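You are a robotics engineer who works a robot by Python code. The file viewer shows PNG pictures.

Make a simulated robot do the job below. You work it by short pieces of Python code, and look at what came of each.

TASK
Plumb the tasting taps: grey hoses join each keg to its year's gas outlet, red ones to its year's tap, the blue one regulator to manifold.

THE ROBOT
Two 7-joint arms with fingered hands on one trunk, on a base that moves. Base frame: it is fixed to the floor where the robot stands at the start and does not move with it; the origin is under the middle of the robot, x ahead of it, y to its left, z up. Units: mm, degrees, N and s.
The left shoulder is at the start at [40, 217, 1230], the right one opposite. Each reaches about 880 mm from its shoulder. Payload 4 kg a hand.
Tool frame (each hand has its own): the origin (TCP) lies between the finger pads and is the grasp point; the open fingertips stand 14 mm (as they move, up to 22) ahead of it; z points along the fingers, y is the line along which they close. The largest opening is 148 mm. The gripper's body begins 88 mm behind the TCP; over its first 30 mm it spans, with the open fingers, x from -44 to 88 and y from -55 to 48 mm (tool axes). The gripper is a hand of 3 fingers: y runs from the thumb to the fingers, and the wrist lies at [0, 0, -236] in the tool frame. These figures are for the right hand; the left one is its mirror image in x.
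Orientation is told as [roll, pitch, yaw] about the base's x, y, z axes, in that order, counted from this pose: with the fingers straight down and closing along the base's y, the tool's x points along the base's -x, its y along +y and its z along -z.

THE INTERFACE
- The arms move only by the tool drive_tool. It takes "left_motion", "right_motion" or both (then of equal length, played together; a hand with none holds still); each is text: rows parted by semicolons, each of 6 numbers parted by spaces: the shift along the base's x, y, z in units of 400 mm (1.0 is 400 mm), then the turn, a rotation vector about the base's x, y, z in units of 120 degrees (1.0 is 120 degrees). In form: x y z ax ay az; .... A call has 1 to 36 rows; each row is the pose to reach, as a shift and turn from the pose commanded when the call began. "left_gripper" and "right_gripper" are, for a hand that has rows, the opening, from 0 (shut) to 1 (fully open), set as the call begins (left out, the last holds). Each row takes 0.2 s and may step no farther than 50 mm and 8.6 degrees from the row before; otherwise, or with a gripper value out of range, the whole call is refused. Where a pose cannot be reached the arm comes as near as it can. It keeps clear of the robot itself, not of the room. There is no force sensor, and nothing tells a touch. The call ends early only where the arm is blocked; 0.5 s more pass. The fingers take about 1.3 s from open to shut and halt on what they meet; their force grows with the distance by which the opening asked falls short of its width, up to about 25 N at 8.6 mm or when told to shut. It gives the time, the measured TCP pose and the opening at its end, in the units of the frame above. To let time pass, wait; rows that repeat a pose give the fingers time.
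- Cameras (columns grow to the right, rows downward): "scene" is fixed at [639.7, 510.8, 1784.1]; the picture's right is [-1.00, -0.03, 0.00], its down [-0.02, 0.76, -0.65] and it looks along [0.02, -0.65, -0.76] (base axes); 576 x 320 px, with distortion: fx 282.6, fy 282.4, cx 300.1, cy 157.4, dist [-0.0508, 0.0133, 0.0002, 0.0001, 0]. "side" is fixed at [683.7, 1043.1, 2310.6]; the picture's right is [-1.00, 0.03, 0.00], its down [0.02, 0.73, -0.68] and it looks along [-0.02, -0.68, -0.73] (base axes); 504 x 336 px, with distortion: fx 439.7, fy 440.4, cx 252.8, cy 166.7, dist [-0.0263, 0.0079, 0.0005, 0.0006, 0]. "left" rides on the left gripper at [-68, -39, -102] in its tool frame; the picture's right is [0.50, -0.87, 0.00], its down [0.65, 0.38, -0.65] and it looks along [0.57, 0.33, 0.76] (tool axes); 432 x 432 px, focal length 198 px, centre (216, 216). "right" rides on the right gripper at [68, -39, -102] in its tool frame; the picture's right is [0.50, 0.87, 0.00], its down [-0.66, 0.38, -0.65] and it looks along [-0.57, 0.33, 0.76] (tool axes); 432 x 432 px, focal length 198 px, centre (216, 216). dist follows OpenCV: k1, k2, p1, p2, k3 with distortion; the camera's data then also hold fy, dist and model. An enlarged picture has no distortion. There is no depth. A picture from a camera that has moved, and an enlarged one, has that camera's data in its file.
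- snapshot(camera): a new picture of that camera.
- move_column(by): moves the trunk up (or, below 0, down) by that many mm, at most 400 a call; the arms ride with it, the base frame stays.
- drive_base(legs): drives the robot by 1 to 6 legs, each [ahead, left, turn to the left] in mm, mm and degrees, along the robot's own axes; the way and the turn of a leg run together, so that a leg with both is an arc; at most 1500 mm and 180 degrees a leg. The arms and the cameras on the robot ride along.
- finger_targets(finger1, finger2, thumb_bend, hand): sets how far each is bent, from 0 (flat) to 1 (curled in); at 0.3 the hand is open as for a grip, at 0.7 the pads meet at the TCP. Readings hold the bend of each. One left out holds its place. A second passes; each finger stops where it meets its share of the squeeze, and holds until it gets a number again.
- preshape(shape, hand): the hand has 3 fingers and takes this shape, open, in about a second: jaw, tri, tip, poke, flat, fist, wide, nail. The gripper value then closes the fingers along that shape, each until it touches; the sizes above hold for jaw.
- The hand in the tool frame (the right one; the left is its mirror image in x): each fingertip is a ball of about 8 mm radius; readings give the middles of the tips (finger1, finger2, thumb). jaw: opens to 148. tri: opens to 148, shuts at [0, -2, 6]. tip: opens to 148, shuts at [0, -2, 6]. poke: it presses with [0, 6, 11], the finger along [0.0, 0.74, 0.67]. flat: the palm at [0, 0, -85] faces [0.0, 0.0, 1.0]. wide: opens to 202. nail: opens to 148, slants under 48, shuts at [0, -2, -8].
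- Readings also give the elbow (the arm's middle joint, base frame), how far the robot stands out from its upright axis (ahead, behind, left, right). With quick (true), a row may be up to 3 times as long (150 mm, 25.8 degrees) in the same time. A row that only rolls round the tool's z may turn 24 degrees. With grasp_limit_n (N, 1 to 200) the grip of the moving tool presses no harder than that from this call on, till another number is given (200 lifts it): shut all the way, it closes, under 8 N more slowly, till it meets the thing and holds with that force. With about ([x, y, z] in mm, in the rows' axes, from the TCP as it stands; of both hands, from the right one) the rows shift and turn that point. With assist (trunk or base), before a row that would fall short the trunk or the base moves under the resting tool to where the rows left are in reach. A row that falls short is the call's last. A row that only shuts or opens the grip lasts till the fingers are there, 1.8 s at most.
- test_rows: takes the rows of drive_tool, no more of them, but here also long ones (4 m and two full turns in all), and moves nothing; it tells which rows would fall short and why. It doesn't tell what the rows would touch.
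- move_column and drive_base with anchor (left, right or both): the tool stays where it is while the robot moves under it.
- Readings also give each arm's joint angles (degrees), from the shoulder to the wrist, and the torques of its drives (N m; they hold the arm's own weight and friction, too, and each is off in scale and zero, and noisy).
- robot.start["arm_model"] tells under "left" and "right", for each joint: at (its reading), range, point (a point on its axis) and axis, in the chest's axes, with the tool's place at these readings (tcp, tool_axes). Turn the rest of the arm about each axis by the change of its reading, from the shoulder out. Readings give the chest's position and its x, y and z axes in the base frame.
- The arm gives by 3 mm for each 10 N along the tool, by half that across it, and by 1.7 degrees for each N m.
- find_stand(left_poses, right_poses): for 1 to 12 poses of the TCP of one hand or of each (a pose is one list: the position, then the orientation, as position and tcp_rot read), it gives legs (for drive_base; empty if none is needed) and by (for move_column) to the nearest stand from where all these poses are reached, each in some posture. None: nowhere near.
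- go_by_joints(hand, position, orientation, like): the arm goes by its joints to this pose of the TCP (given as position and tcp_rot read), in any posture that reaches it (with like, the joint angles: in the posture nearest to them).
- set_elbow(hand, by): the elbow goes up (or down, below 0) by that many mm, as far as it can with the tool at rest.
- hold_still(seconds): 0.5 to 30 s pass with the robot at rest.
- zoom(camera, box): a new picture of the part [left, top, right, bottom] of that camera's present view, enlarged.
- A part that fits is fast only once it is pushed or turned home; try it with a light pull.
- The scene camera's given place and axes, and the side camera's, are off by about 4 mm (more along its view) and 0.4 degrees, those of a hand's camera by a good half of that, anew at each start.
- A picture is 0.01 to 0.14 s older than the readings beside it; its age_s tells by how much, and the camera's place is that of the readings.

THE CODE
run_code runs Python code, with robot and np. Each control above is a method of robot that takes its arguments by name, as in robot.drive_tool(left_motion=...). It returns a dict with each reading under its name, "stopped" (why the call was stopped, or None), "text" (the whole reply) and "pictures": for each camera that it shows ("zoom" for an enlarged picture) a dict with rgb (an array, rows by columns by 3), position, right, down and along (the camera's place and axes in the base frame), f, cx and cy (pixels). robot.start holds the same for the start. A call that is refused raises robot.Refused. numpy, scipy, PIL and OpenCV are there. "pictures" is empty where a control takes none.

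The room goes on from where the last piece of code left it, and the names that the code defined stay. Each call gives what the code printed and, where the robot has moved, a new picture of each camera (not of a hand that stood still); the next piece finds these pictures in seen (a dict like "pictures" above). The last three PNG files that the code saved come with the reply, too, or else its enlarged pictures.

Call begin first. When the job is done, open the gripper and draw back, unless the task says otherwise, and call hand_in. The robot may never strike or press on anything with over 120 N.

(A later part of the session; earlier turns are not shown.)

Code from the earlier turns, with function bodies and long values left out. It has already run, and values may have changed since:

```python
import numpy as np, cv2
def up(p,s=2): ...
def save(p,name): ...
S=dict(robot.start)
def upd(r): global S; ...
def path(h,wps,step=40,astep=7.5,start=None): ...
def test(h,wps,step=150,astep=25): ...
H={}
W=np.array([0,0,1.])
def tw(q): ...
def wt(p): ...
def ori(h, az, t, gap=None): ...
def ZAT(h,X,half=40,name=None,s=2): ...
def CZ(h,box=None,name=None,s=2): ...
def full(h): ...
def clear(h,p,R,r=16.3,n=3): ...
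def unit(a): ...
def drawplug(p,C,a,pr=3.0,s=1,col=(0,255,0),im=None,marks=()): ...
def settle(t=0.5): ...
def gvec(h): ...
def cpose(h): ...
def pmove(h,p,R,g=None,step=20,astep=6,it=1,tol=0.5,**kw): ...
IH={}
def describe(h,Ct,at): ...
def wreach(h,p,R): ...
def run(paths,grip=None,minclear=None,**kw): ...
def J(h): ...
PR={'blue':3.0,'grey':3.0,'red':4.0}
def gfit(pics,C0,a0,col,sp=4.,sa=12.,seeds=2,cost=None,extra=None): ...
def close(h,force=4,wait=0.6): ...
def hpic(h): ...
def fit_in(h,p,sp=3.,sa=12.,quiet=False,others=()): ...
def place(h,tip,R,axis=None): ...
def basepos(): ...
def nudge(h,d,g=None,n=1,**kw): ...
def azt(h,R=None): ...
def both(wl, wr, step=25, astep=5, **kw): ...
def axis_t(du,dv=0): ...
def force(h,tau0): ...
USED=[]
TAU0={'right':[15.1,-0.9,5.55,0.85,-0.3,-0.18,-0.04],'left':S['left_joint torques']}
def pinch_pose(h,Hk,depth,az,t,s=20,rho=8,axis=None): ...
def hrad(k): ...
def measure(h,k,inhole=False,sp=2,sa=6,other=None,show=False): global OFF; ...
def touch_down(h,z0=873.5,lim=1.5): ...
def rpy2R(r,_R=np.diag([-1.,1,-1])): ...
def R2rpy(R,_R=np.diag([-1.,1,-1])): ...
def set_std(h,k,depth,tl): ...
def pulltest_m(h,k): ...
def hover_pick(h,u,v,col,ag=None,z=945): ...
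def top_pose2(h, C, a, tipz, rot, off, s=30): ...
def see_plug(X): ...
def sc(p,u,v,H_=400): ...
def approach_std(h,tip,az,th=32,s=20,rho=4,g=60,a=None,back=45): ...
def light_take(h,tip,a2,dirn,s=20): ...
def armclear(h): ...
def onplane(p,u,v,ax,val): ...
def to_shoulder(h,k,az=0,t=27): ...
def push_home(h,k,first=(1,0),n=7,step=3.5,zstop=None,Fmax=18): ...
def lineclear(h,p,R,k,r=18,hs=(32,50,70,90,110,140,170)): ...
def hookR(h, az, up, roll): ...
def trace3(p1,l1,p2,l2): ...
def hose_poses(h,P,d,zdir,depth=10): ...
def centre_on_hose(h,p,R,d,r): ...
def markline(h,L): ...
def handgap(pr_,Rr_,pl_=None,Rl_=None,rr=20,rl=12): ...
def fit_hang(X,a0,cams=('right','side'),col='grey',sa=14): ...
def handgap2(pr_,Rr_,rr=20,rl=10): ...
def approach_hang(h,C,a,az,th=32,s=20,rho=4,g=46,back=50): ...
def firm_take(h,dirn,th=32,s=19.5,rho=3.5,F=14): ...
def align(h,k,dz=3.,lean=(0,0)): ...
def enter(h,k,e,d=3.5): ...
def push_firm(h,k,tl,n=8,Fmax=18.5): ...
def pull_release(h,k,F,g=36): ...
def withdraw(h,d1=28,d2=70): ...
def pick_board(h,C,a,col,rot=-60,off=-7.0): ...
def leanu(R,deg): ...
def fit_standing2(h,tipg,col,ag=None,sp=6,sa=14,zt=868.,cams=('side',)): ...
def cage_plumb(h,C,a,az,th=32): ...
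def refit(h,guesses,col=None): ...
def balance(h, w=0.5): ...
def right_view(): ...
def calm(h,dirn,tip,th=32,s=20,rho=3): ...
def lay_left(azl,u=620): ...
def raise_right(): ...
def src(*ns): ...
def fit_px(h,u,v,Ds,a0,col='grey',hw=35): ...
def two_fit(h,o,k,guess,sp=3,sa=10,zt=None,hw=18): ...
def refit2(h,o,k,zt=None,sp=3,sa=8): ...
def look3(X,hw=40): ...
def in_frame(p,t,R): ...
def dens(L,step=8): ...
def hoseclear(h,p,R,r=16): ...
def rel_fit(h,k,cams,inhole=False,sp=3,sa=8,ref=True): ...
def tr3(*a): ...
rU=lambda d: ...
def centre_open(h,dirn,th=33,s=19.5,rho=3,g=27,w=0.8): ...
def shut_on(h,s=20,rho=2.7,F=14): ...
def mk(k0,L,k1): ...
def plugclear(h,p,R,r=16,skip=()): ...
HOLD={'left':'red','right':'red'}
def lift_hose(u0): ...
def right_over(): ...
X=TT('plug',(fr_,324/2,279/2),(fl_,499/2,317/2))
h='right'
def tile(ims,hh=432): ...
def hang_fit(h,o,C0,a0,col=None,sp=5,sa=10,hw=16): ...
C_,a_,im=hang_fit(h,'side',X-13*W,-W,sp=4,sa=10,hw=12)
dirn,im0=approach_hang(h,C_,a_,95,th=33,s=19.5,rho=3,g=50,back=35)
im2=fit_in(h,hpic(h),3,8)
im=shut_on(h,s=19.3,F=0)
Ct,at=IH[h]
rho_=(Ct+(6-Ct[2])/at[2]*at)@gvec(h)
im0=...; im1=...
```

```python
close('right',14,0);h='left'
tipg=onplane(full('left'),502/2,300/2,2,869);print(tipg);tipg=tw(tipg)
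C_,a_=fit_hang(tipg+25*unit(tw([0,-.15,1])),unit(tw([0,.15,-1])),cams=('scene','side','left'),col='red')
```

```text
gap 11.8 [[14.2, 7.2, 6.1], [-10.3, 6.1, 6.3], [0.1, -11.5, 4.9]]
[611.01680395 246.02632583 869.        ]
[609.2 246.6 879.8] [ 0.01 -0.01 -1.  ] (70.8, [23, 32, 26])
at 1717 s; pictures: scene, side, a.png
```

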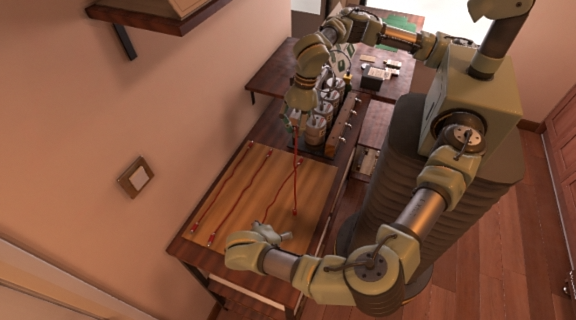

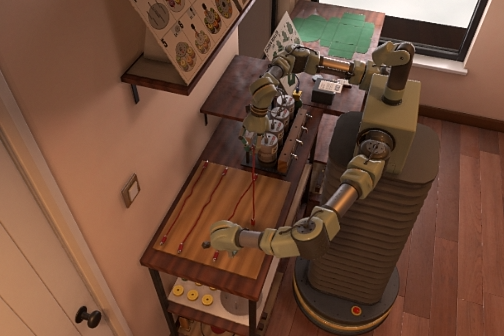

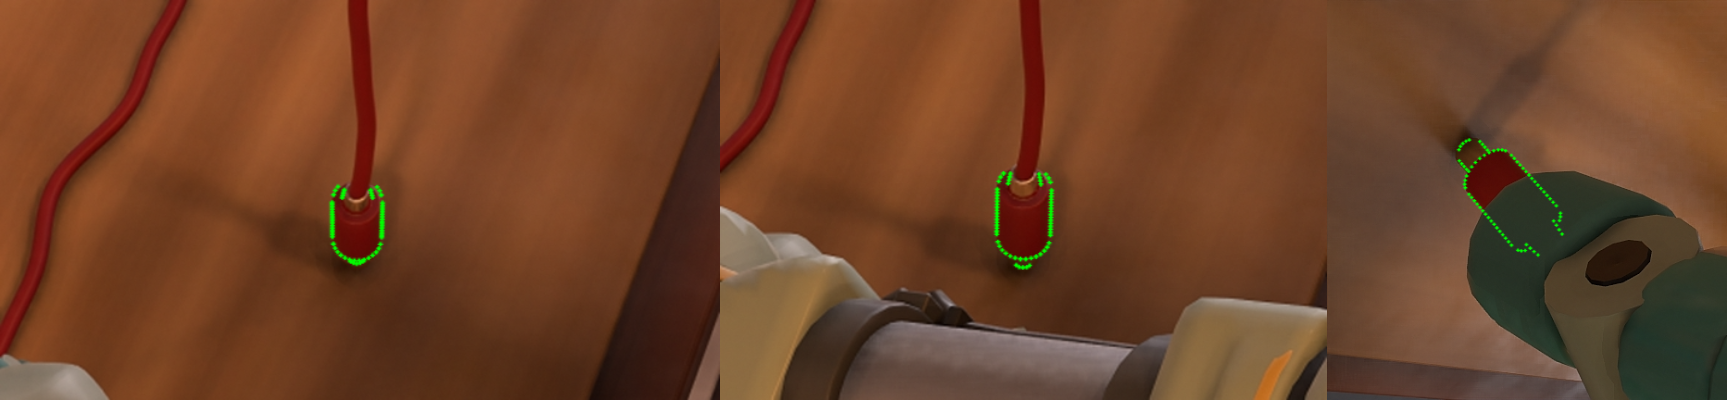

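```python
dirn,im0=approach_hang(h,C_,a_,-88,th=33,s=19.5,rho=3,g=46,back=35);im1=centre_open(h,dirn,w=0.5);save(np.hstack([im0,im1]),'a')
for az_ in (-75,-55,-35,-15,0):
    print(az_,end=': ')
    for tt in (8,20):
        pp_,Rp=pinch_pose('left',H['T0'],12,az_,tt,s=18,rho=2);print(clear('left',pp_,Rp,15,2),min(hoseclear('left',pp_,Rp,15).items(),key=lambda x:x[1]),round(wreach('left',pp_,Rp)),end='; ')
    print()
```

```text
(33.2, [60]) left theta 35.7 side -0.3 s [-4.8 22.5 21.6] d [31.5 29.2 25.9] rho 9.0 lat -1.9 tip [-8.6  2.6 30.8]
(31.4, [53]) left theta 36.0 side -0.8 s [ 1.2 20.5 19.7] d [20.6 20.2 20.5] rho 3.1 lat 0.5 tip [-11.3   6.7  28.4]
-75: [('keg0', -10.5), ('tap', 7.1)] ('G1', 30) 431; [('keg0', -8.4), ('tap', 3.6)] ('G1', 28) 399; 
-55: [('keg0', -10.5), ('tap', 7.1)] ('G1', 25) 425; [('keg0', -4.1), ('tap', 3.6)] ('G1', 30) 384; 
-35: [('keg0', -1.7), ('tap', 7.1)] ('G1', 31) 424; [('tap', 3.6), ('keg0', 8.7)] ('G1', 40) 380; 
-15: [('tap', 7.1), ('keg0', 13.2)] ('G1', 44) 427; [('tap', 3.6), ('taps', 19.0)] ('G1', 54) 388; 
0: [('tap', 7.1), ('taps', 19.7)] ('G1', 55) 432; [('tap', 3.6), ('taps', 16.8)] ('G1', 64) 401;
at 1724 s; pictures: scene, left, side, a.png
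```

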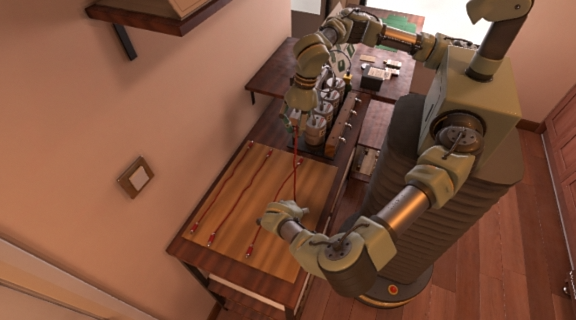

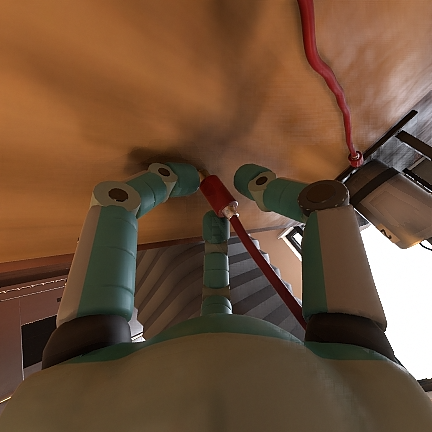

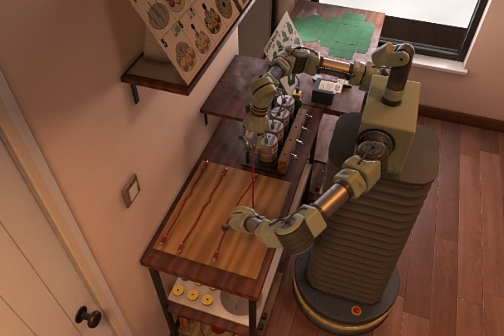

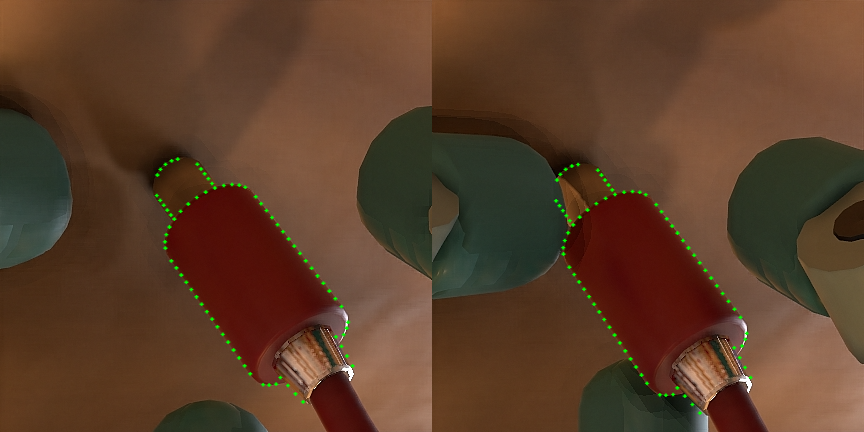

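```python
im=shut_on(h,s=19.3,F=14);save(im,'a')
Ct,at=IH[h];rho_=(Ct+(6-Ct[2])/at[2]*at)@gvec(h);assert -1.5<rho_<5.5
both([(tw([625,250,960]),ori('left',-85,25)),(tw([635,240,1080]),ori('left',-75,18))],[(tw([655,110,1185]),ori('right',62,15)),(tw([650,50,1190]),ori('right',50,15))],step=25,astep=6)
r=upd(robot.drive_base(legs=[[-62,0,0]]));print(r['stopped'],basepos(),wt(cpose('left')[0]).round(),wt(cpose('right')[0]).round())
WL=[(tw([560,140,1110]),ori('left',-65,15)),(tw([555,40,1110]),ori('left',-55,15)),(tw([560,-15,1100]),ori('left',-50,15))]
WR=[(tw([555,-60,1170]),ori('right',30,15)),(tw([545,-170,1130]),ori('right',0,18)),(tw([565,-205,1070]),ori('right',-20,20))]
print(test('left',WL)[:100],test('right',WR)[:100])
for (pl,Rl),(pr,Rr) in zip(WL,WR):print(handgap(pr,Rr,pl,Rl,15,15),hoseclear('right',pr,Rr),min(hoseclear('left',pl,Rl).values()),clear('right',pr,Rr,n=1))
```

```text
corr [-0.5 -0.4  0.2]
gap 13.4 [[-11.5, 6.8, 4.6], [13.3, 8.5, 6.6], [0.2, -13.8, 5.9]]
(22.1, [19]) left theta 33.2 side -0.5 s [ 8.9 18.6 18.9] d [15.7 11.6 14.8] rho 4.2 lat 2.8 tip [-9.   8.1 30.6]
gap 13.2 [[-9.8, 5.7, 5.0], [13.3, 8.5, 6.6], [0.5, -13.5, 4.6]]
(21.2, [24]) left theta 25.7 side -1.4 s [11.1 18.1 19.2] d [14.6 11.6 14.4] rho 4.2 lat 2.8 tip [-6.2  6.  32.1]
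None (array([129.56147106, -45.01672152]), -19.6) [ 577.  240. 1079.] [ 592.   52. 1188.]
left hand would fall short: row 2, 3 (row 2: the arm would meet the other arm; short by 10.0 mm and  every row is in reach
right fingertips at the last pose, as now bent (base frame): [[446.0, -380.0, 
121 {'G1': 112, 'G2': 112, 'G3': 116, 'B': 337, 'G4': 145} 232 [('keg0', 157.4)]
117 {'G1': 118, 'G2': 65, 'G3': 52, 'B': 261, 'G4': 128} 152 [('keg1', 125.3)]
92 {'G1': 96, 'G2': 35, 'G3': 28, 'B': 217, 'G4': 116} 108 [('keg1', 61.3)]
at 1730 s; pictures: scene, right, left, side, a.png
```

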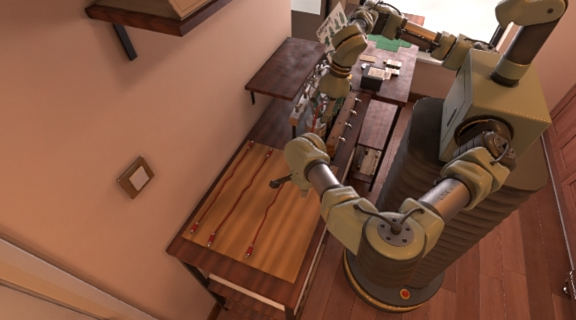

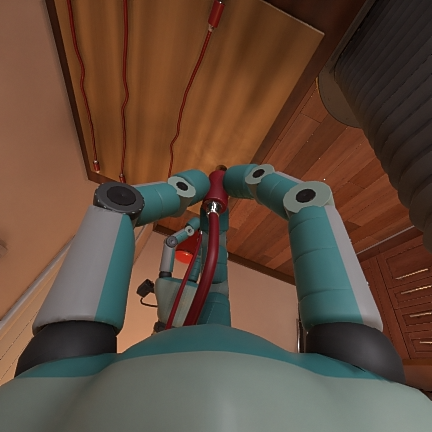

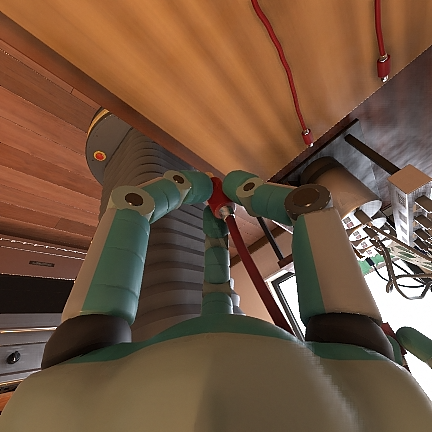

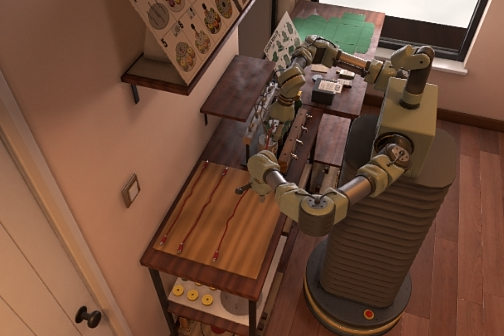

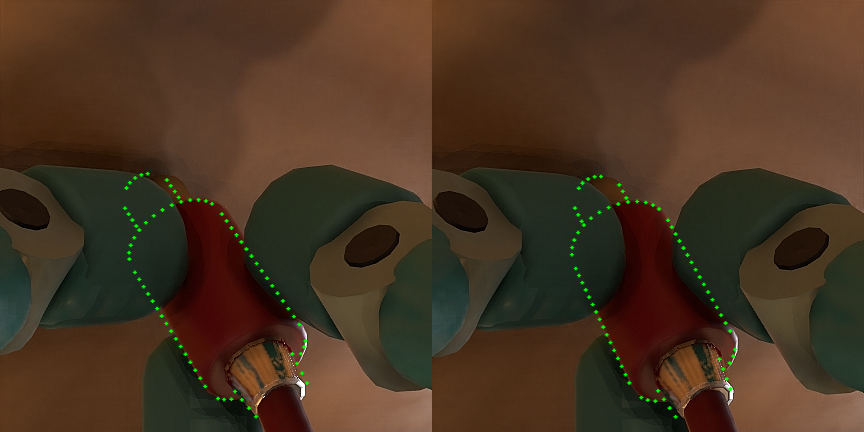

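```python
both(WL,WR,step=28,astep=6);h='right';k='K1w'
im=fit_in(h,hpic(h),3,10);save(im,'a');save(up(full('right')),'b');save(up(full('left')),'c')
p_,R_=place(h,H[k]+W*14,ori(h,-25,18),axis_t(0));print(wt(p_),azt(h,R_),plugclear(h,p_-W*26,R_,15),clear(h,p_-W*26,R_,15,2),hoseclear(h,p_,R_))
```

```text
(37.9, [23]) right theta 11.9 side 6.4 s [13.1 18.4 17.6] d [14.8 11.1 13.5] rho -1.0 lat -1.8 tip [ 6.6  2.2 33.7]
[ 659.66746208 -219.44063325 1058.27969497] (np.float64(-26.7), np.float64(11.8), np.float64(6.5)) ('K2g', 1.6) [('keg1', 4.9), ('keg2', 13.9)] {'G1': 19, 'G2': -19, 'G3': 0, 'B': 183, 'G4': 18}
at 1737 s; pictures: scene, right, left, side, a.png, b.png, c.png
```

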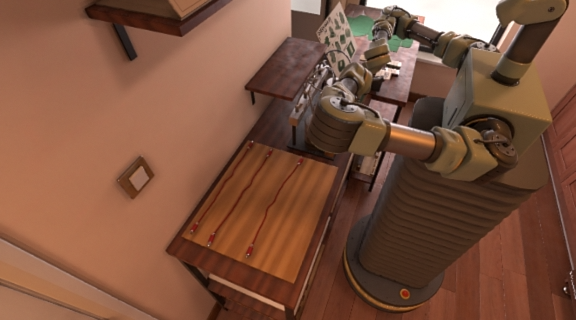

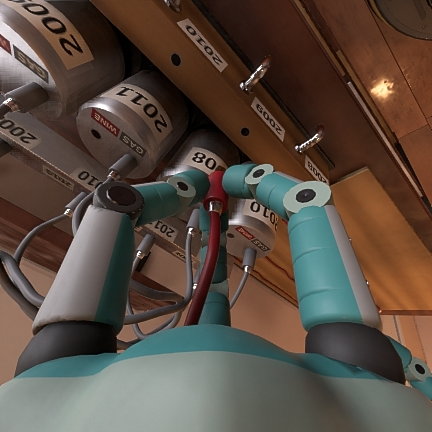

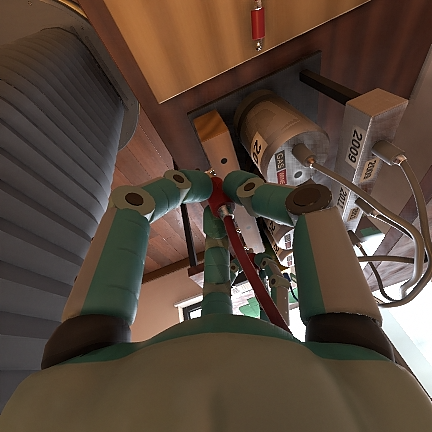

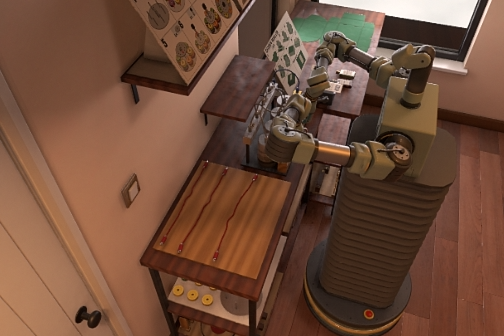

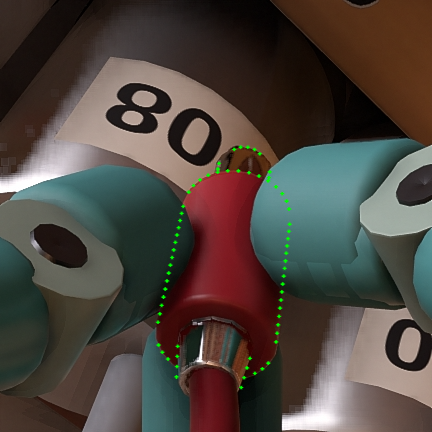

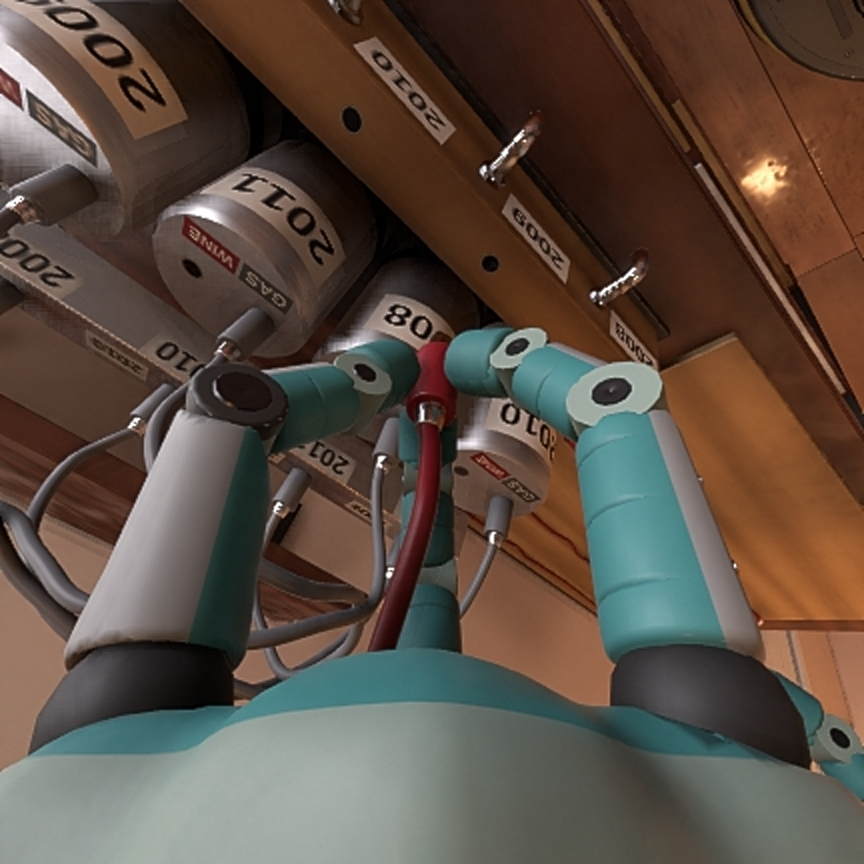

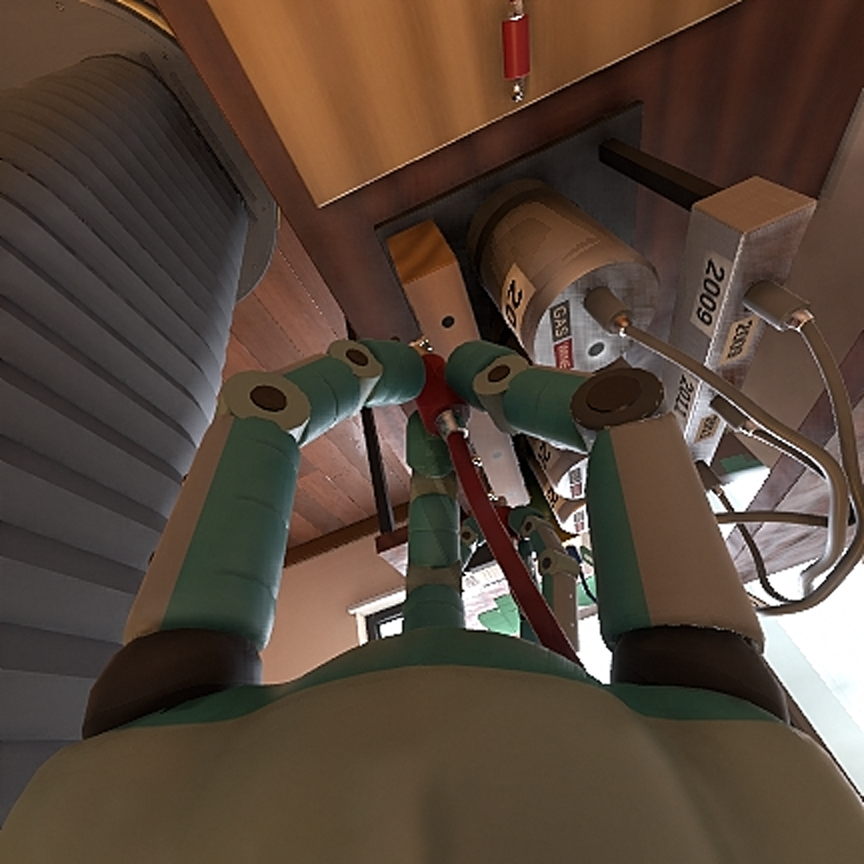

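```python
for az_ in (-25,-20,-15,-10,-5):
    p_,R_=place(h,H[k]+W*14,ori(h,az_,18),axis_t(0));print(az_,[plugclear(h,p_+tw(d),R_,15) for d in ([-30,0,0],[-15,0,0],[0,0,0],[0,0,-26])])
p_,R_=place(h,H[k]+W*14,ori(h,-12,18),axis_t(0));TAU0[h]=S[h+'_joint torques']
both([(tw([570,-25,1095]),None)]*2,[(p_+tw([-60,0,0]),R_),(p_+tw([-22,0,0]),R_)],step=10,astep=4)
im=fit_in(h,hpic(h),3,10);save(im,'a');save(up(full('right')),'b');save(up(CZ('left',[190,130,432,372],None,s=1)),'c')
```

```text
-25 [('K1g', 23.2), ('K1g', 20.4), ('K2g', 16.9), ('K2g', 1.6)]
-20 [('K1g', 22.5), ('K1g', 19.3), ('K2g', 16.9), ('K2g', 1.1)]
-15 [('K1g', 22.0), ('K1g', 18.3), ('K2g', 17.2), ('K2g', 1.5)]
-10 [('K1g', 21.7), ('K1g', 17.4), ('K2g', 17.9), ('K2g', 2.8)]
-5 [('K1g', 21.7), ('K1g', 16.7), ('K1g', 18.3), ('K2g', 4.8)]
(36.5, [22]) right theta 9.1 side 5.7 s [13.8 17.9 17.5] d [14.9 11.  13.9] rho -1.1 lat -2.2 tip [ 5.2  2.2 34. ]
at 1743 s; pictures: scene, right, left, side, a.png, b.png, c.png
```

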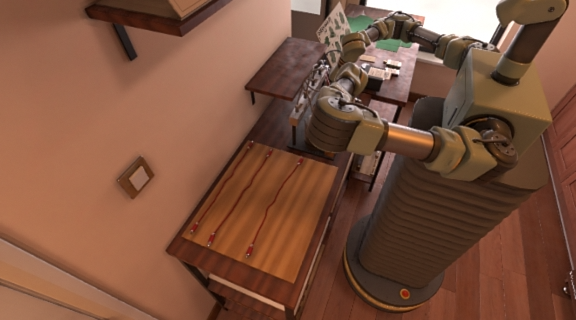

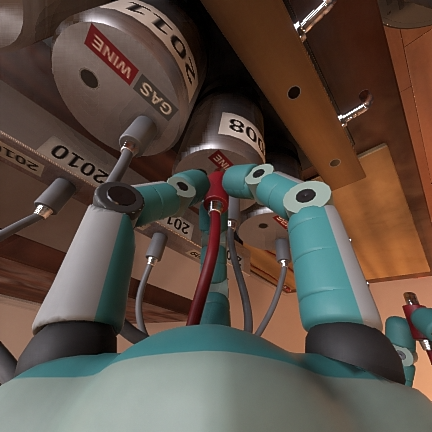

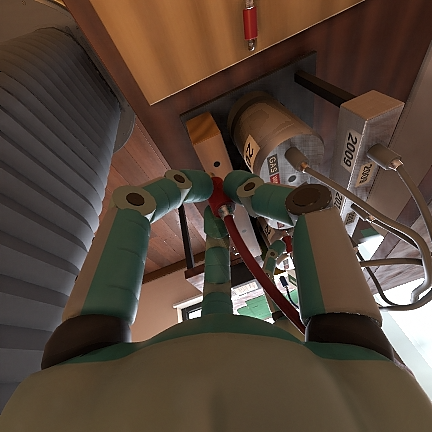

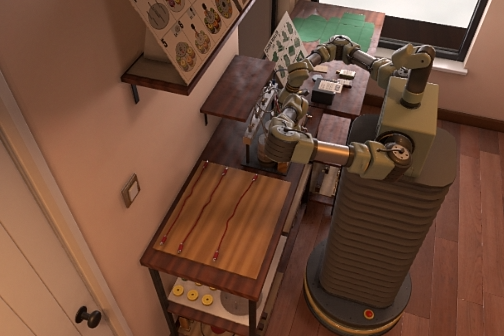

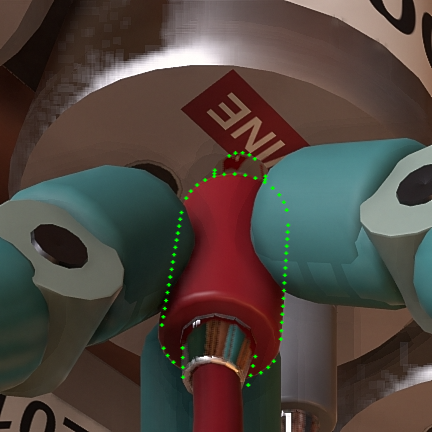

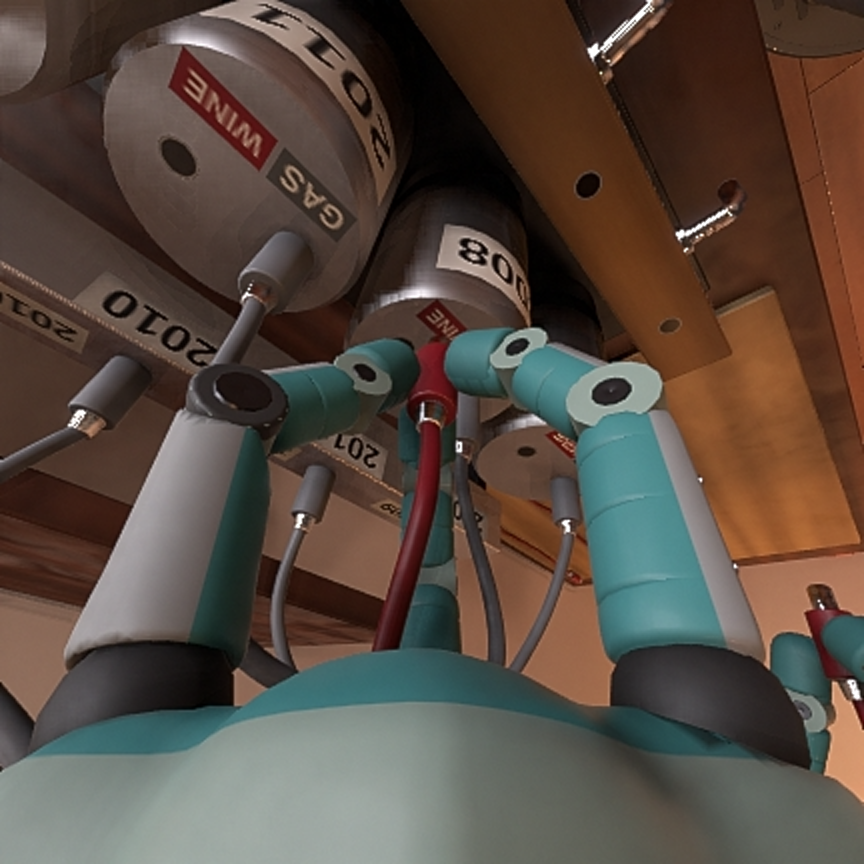

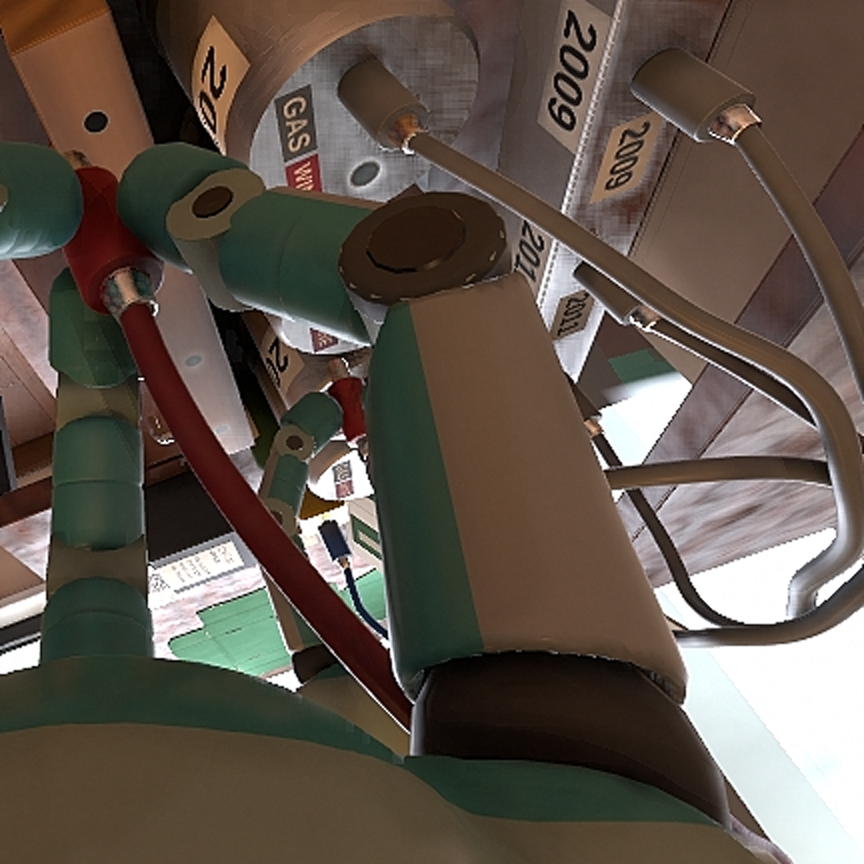

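```python
p_,R_=place(h,H[k]+W*12,ori(h,-9,15),axis_t(1.5,-1.5));print(azt(h,R_),plugclear(h,p_-W*24,R_,15));pmove(h,p_,R_,step=8,astep=3,it=0)
print(force(h,TAU0[h]));TAU0[h]=S[h+'_joint torques'];e,tl,im1=measure(h,k);e,tl,im2=align(h,k,lean=(0.5,-1));save(np.hstack([im1,im2]),'a');print(hrad(k))
```

```text
(np.float64(-10.0), np.float64(10.8), np.float64(4.6)) ('K2g', 4.5)
[-0.   0.9 -4.8]
t 1747 (35.6, [21]) tip-hole [-0.6 -0.4 13.6] tilt [ 3.2 -1.1] off [1.4 0.8 0.3] 4 True tcp [ 658.9 -219.3 1056.8] F [0. 0. 0.]
right theta 7.3 side 5.2 s [13.1 18.2 16.2] d [14.4 10.9 13.6] rho -1.5 lat -1.5 tip [ 4.8  1.6 32.9]
t 1750 (37.2, [17]) tip-hole [ 1.1 -0.2  1.9] tilt [ 2.4 -1.4] off [0.4 1.  0.3] 3 False tcp [ 661.  -219.3 1045.6] F [ 1.4 -0.   1.3]
right theta 5.6 side 5.2 s [14.1 17.9 16.6] d [14.7 11.  13.9] rho -1.3 lat -2.0 tip [ 3.8  1.5 33.7]
4.6
at 1751 s; pictures: scene, right, side, a.png
```

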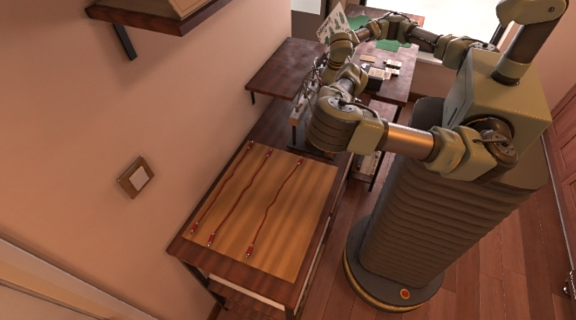

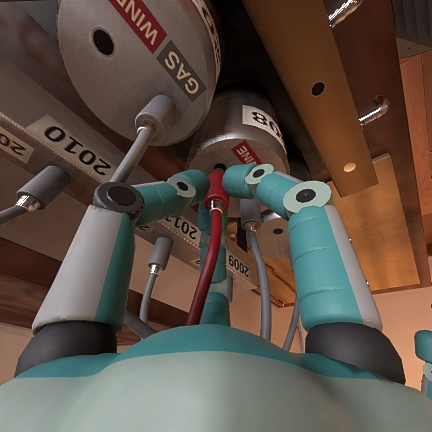

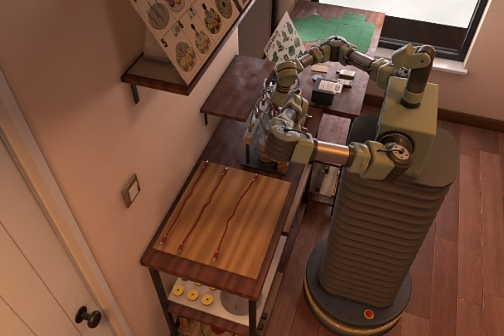

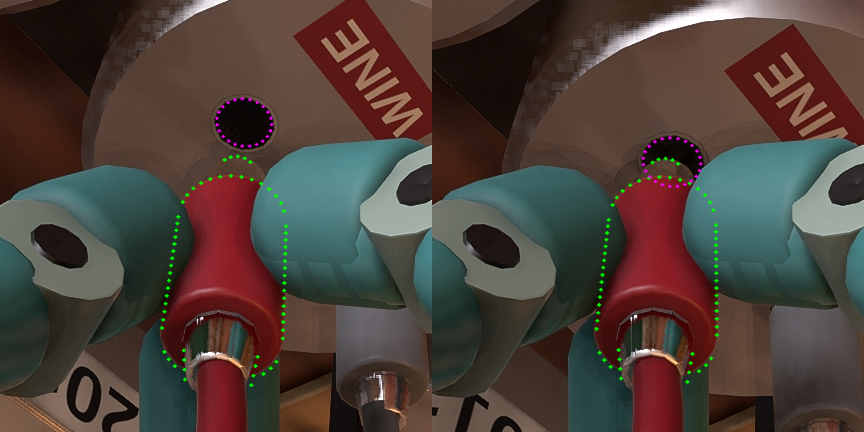

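```python
e,tl,im1=enter(h,k,e,d=4);save(im1,'a')
if e[2]<-2.3 and force(h,TAU0[h])[2]<6:
    e,F_,im=push_firm(h,k,tl,n=6);save(im,'b')
```

```text
t 1755 (32.7, [15]) tip-hole [ 0.2 -0.1 -3.5] tilt [ 3.6 -2.6] off [-0.3 -0.2 -0.7] 3 False tcp [ 660.5 -217.7 1040.9] F [0.1 0.4 0.1]
right theta 4.1 side 6.0 s [15.1 19.8 17.5] d [13.8 12.4 13.1] rho -2.2 lat -0.9 tip [ 4.7  0.3 34.1]
gap 12.4 [[13.1, 7.9, 5.4], [-9.6, 3.3, 4.9], [0.4, -10.2, 3.8]]
t 1760 (34.8, [20]) tip-hole [ 0.4  0.1 -4.8] tilt [5.7 0.3] off [-0.3  0.2  0.7] 3 False tcp [ 660.5 -219.3 1037.1] F [-2.8 -0.1  4.5]
right theta 2.6 side 2.9 s [13.8 15.7 15.9] d [12.5 11.3 12.8] rho -2.8 lat -1.3 tip [ 3.5  2.  31.8]
t 1761 (34.6, [20]) tip-hole [ 0.6  0.2 -6.3] tilt [6.  0.5] off [ 0.7 -1.1  0.8] 3 False tcp [ 660.7 -219.2 1035.2] F [-3.1  0.   7.9]
right theta 2.4 side 2.6 s [13.4 15.2 15.4] d [12.4 11.5 12.7] rho -2.9 lat -1.1 tip [ 3.5  1.9 31.3]
t 1762 (34.3, [20]) tip-hole [ 0.6  0.1 -6.6] tilt [5.3 0.4] off [ 0.7  0.4 -0.3] 3 False tcp [ 661.1 -219.  1034. ] F [-3.1 -2.  14.7]
right theta 3.2 side 2.8 s [12.4 15.4 14.6] d [12.4 12.  12.5] rho -2.9 lat -0.9 tip [ 3.9  1.9 30.4]
t 1762 (33.4, [22]) tip-hole [ 0.7  0.2 -7.5] tilt [5.3 0.9] off [ 1.3 -0.3 -0.4] 3 False tcp [ 661.2 -219.  1032.6] F [-1.8 -1.8 17.7]
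right theta 3.4 side 2.4 s [13.3 14.8 14.2] d [12.1 12.1 12.4] rho -2.9 lat -0.7 tip [ 3.9  1.9 29.9]
t 1763 (30.8, [21]) tip-hole [  0.9   0.3 -11.5] tilt [4.7 0.9] off [ 1.9 -0.2 -0.6] 3 False tcp [ 661.9 -218.4 1027.9] F [-2.2 -3.2 17.8]
right theta 4.0 side 2.2 s [12.5 14.  13.6] d [12.  12.8 12. ] rho -3.0 lat -0.1 tip [ 4.4  1.7 29.1]
at 1763 s; pictures: scene, right, side, a.png, b.png
```

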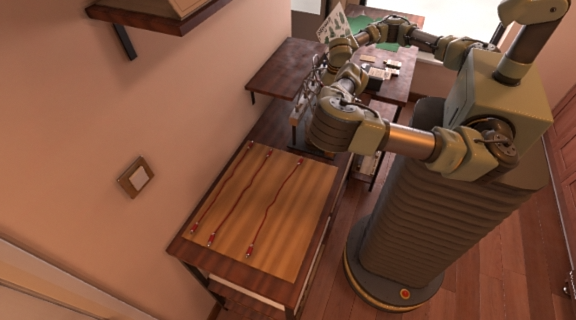

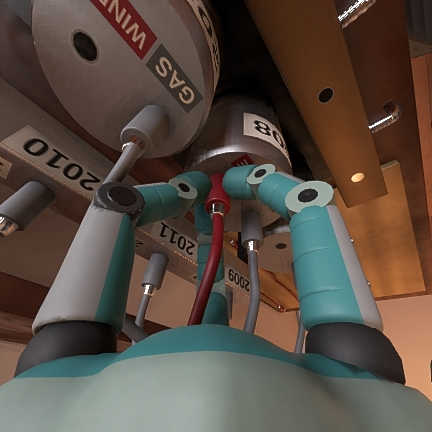

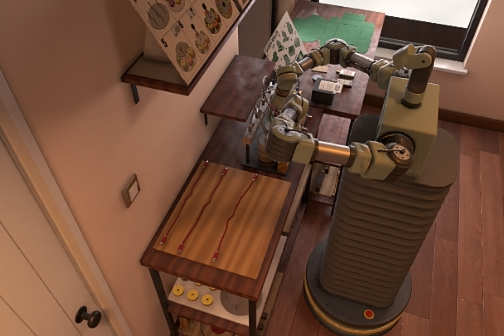

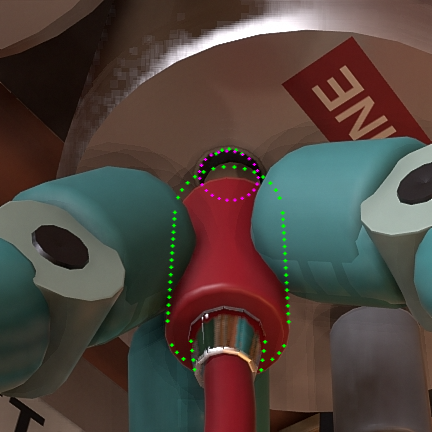

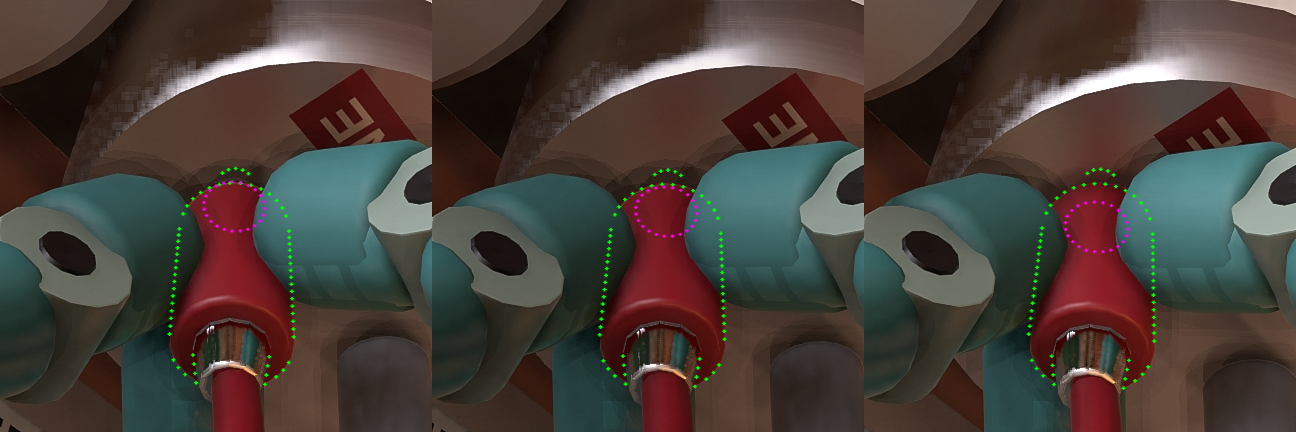

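```python
nudge(h,tw([1.6,0.3,-1.5]));e,tl,im0=measure(h,k,True,sp=2,sa=5);F_=force(h,TAU0[h])[2]
e,tl,im=pull_release(h,k,F_,g=25);save(np.hstack([im0,im]),'a')
```

```text
t 1764 (31.3, [19]) tip-hole [  0.6   0.3 -11.7] tilt [3.2 0.9] off [0.2 0.2 1.2] 3 False tcp [ 662.5 -218.5 1027.4] F [-4.4 -2.9 20.2]
right theta 5.4 side 2.5 s [11.9 14.1 13.4] d [11.8 13.  12.1] rho -3.2 lat -0.2 tip [ 5.1  2.  28.8]
unloaded [-2.3 -0.5  1. ]
pull 0.3 -3.7
pull 0.8 -8.8
t 1769 (37.0, [24]) tip-hole [ -0.8  -0.3 -12.1] tilt [-4.5 -0.6] off [0.2 0.3 0.4] 3 False tcp [ 662.3 -217.8 1027.9] F [-2.5  2.2 -1.6]
right theta 12.6 side 5.4 s [10.2 17.7 15.4] d [14.  13.6 14.8] rho -1.2 lat 0.1 tip [ 6.8  1.1 29.3]
at 1769 s; pictures: scene, right, side, a.png
```

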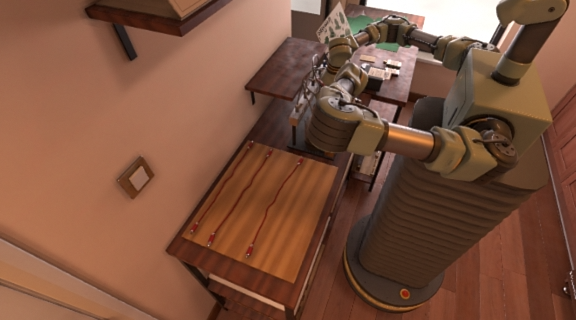

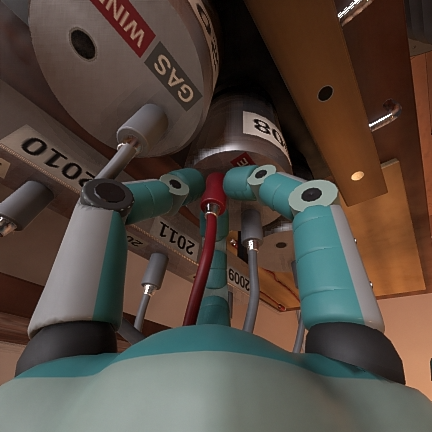

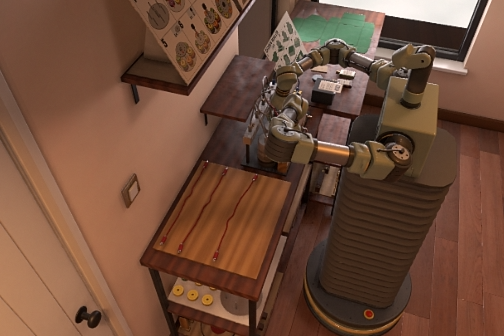

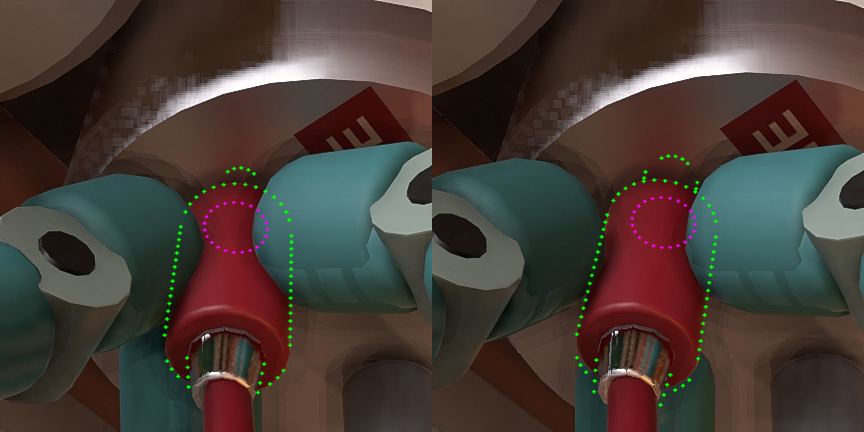

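```python
nudge(h,tw([-2.0,0.5,0]));settle(0.8);print(S['right_fingertips'],S['right_finger_gap'],S['right_bend']);e,tl,im=measure(h,k,True,sp=2,sa=6);save(im,'a')
```

```text
[[17.0, 8.5, 5.5], [-17.7, 10.1, 5.5], [-0.2, -17.6, 5.4]] 22.1 [0.64, 0.64, 0.64]
t 1771 (46.1, [43]) tip-hole [ -0.9  -0.4 -12. ] tilt [-4.9 -1.2] off [1.7 0.2 1.1] 3 False tcp [ 660.9 -217.6 1028.5] F [-0.6  1.2 -0. ]
right theta 12.9 side 5.9 s [ 8.9 17.3 13.8] d [18.9 19.6 17.6] rho 0.3 lat -0.2 tip [ 5.7  0.6 30.1]
at 1771 s; pictures: scene, side, a.png
```

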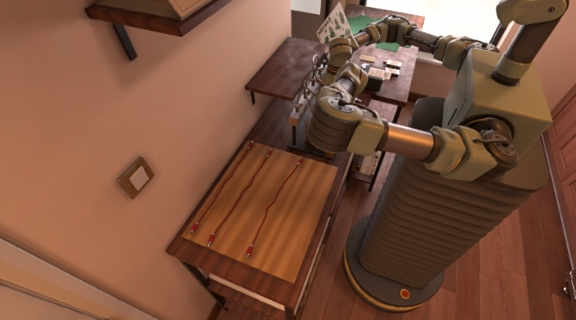

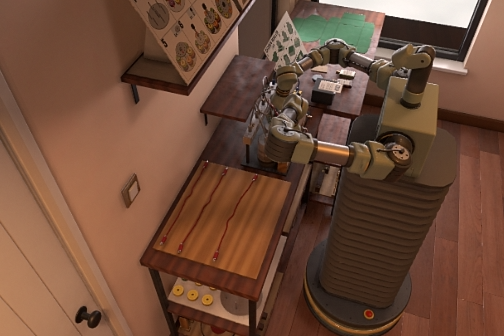

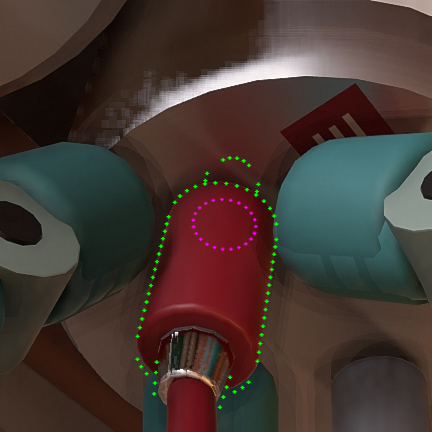

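```python
USED.append(k);t_,R_=cpose(h)
nudge(h,tw([-2,0,22]),n=4)
run({h:path(h,[(t_+tw([-25,0,28]),None),(t_+tw([-65,-4,32]),ori(h,-10,16)),(t_+tw([-115,-20,45]),ori(h,0,18))],10,4)},grip={h:32/148});settle(0.5)
save(up(full('right')),'b');save(up(full('left')),'c');im=fit_in('left',hpic('left'),3,10);save(im,'a')
```

```text
(31.4, [25]) left theta 19.3 side -0.7 s [12.3 19.9 19.2] d [15.9 10.3 14.9] rho 4.4 lat 2.3 tip [-3.6  4.4 33.6]
at 1776 s; pictures: scene, right, side, b.png, c.png, a.png
```

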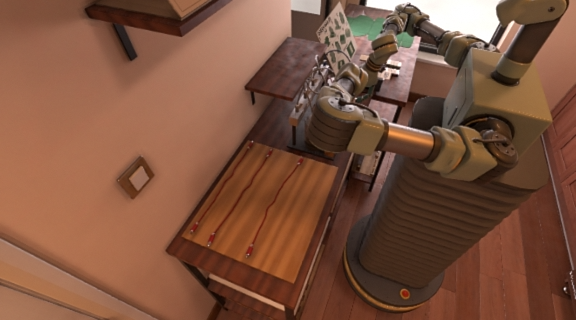

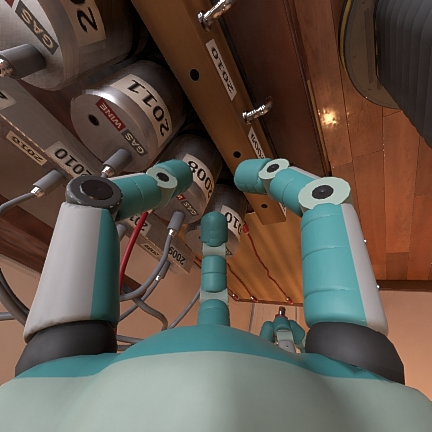

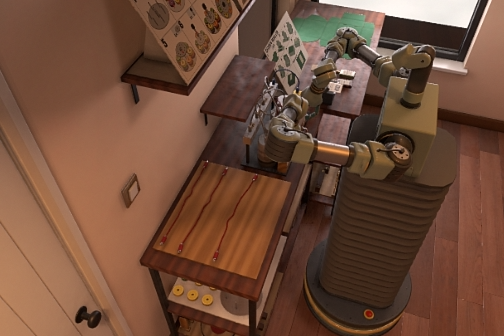

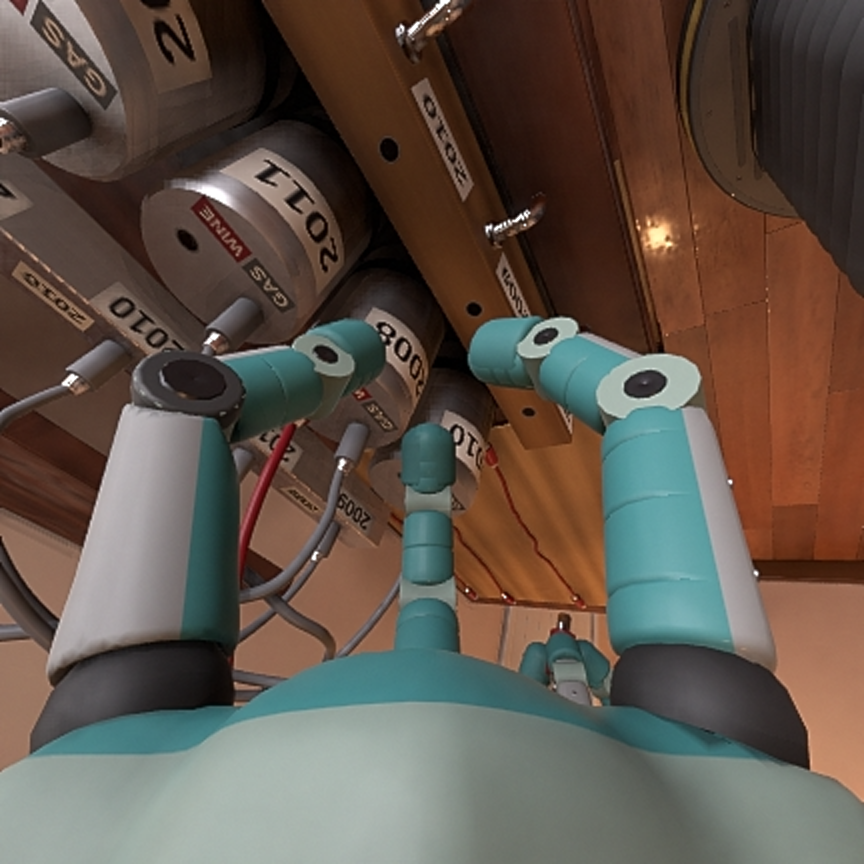

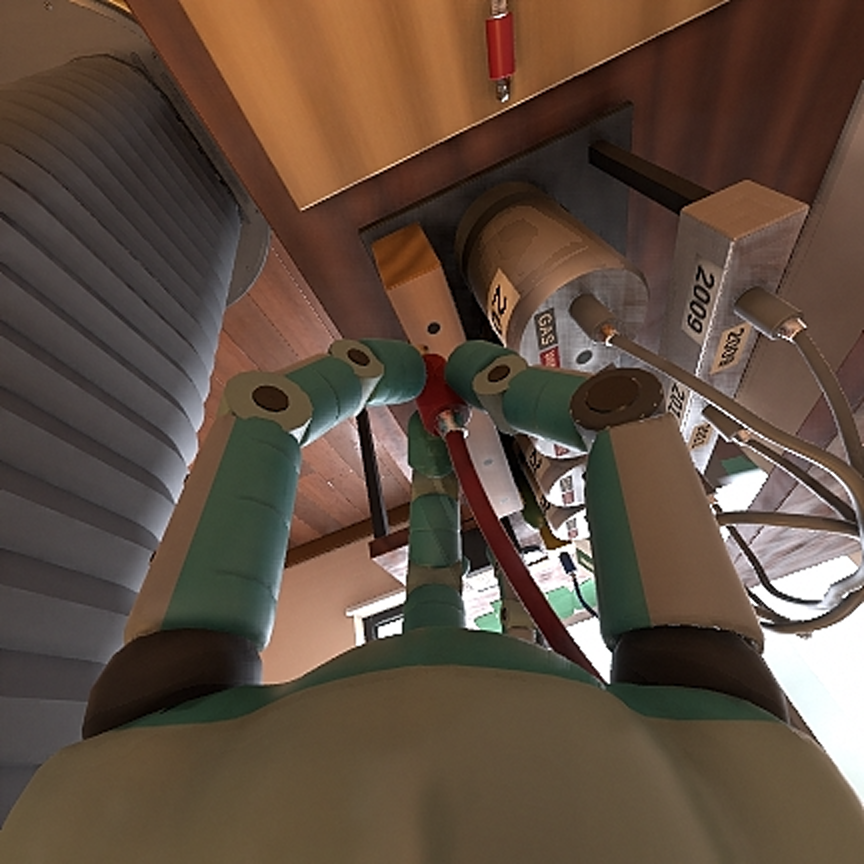

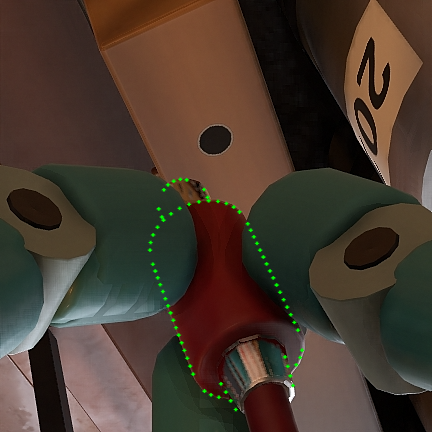

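```python
h='left';k='T0';p_,R_=place(h,H[k]+W*12,ori(h,-22,18),axis_t(0));print(wt(p_),azt(h,R_),clear(h,p_-W*24,R_,15,2))
pr,Rr=tw([520,-335,1075]),ori('right',62,48);print(test('right',[(tw([520,-290,1080]),ori('right',30,25)),(pr,Rr)])[:60],clear('right',pr,Rr,25,2))
both([(tw([565,-45,1075]),ori(h,-40,17)),(p_+tw([-8,8,40]),R_),(p_,R_)],[(tw([520,-290,1080]),ori('right',30,25)),(pr,Rr),(pr,Rr)],step=16,astep=5)
TAU0[h]=S[h+'_joint torques'];e,tl,im=measure(h,k,other='right');save(im,'a')
```

```text
[575.08152494 -99.00163844 990.41823268] (np.float64(-21.8), np.float64(19.3), np.float64(-0.8)) [('tap', 2.3), ('keg0', 18.6)]
every row is in reach
right fingertips at the last pose, as  [('keg2', 99.0), ('keg3', 101.6)]
t 1782 (54.1, [14, 14]) tip-hole [-2.7  1.1 15.9] tilt [ 0.6 -2.8] off [-0.4 -0.  -0.1] 1 False tcp [573.2 -98.5 992.3] F [0. 0. 0.]
left theta 17.7 side 1.3 s [11.4 17.4 16.8] d [15.1 12.3 12.7] rho 2.5 lat 1.0 tip [-4.1  4.2 31.5]
at 1782 s; pictures: scene, right, left, side, a.png
```

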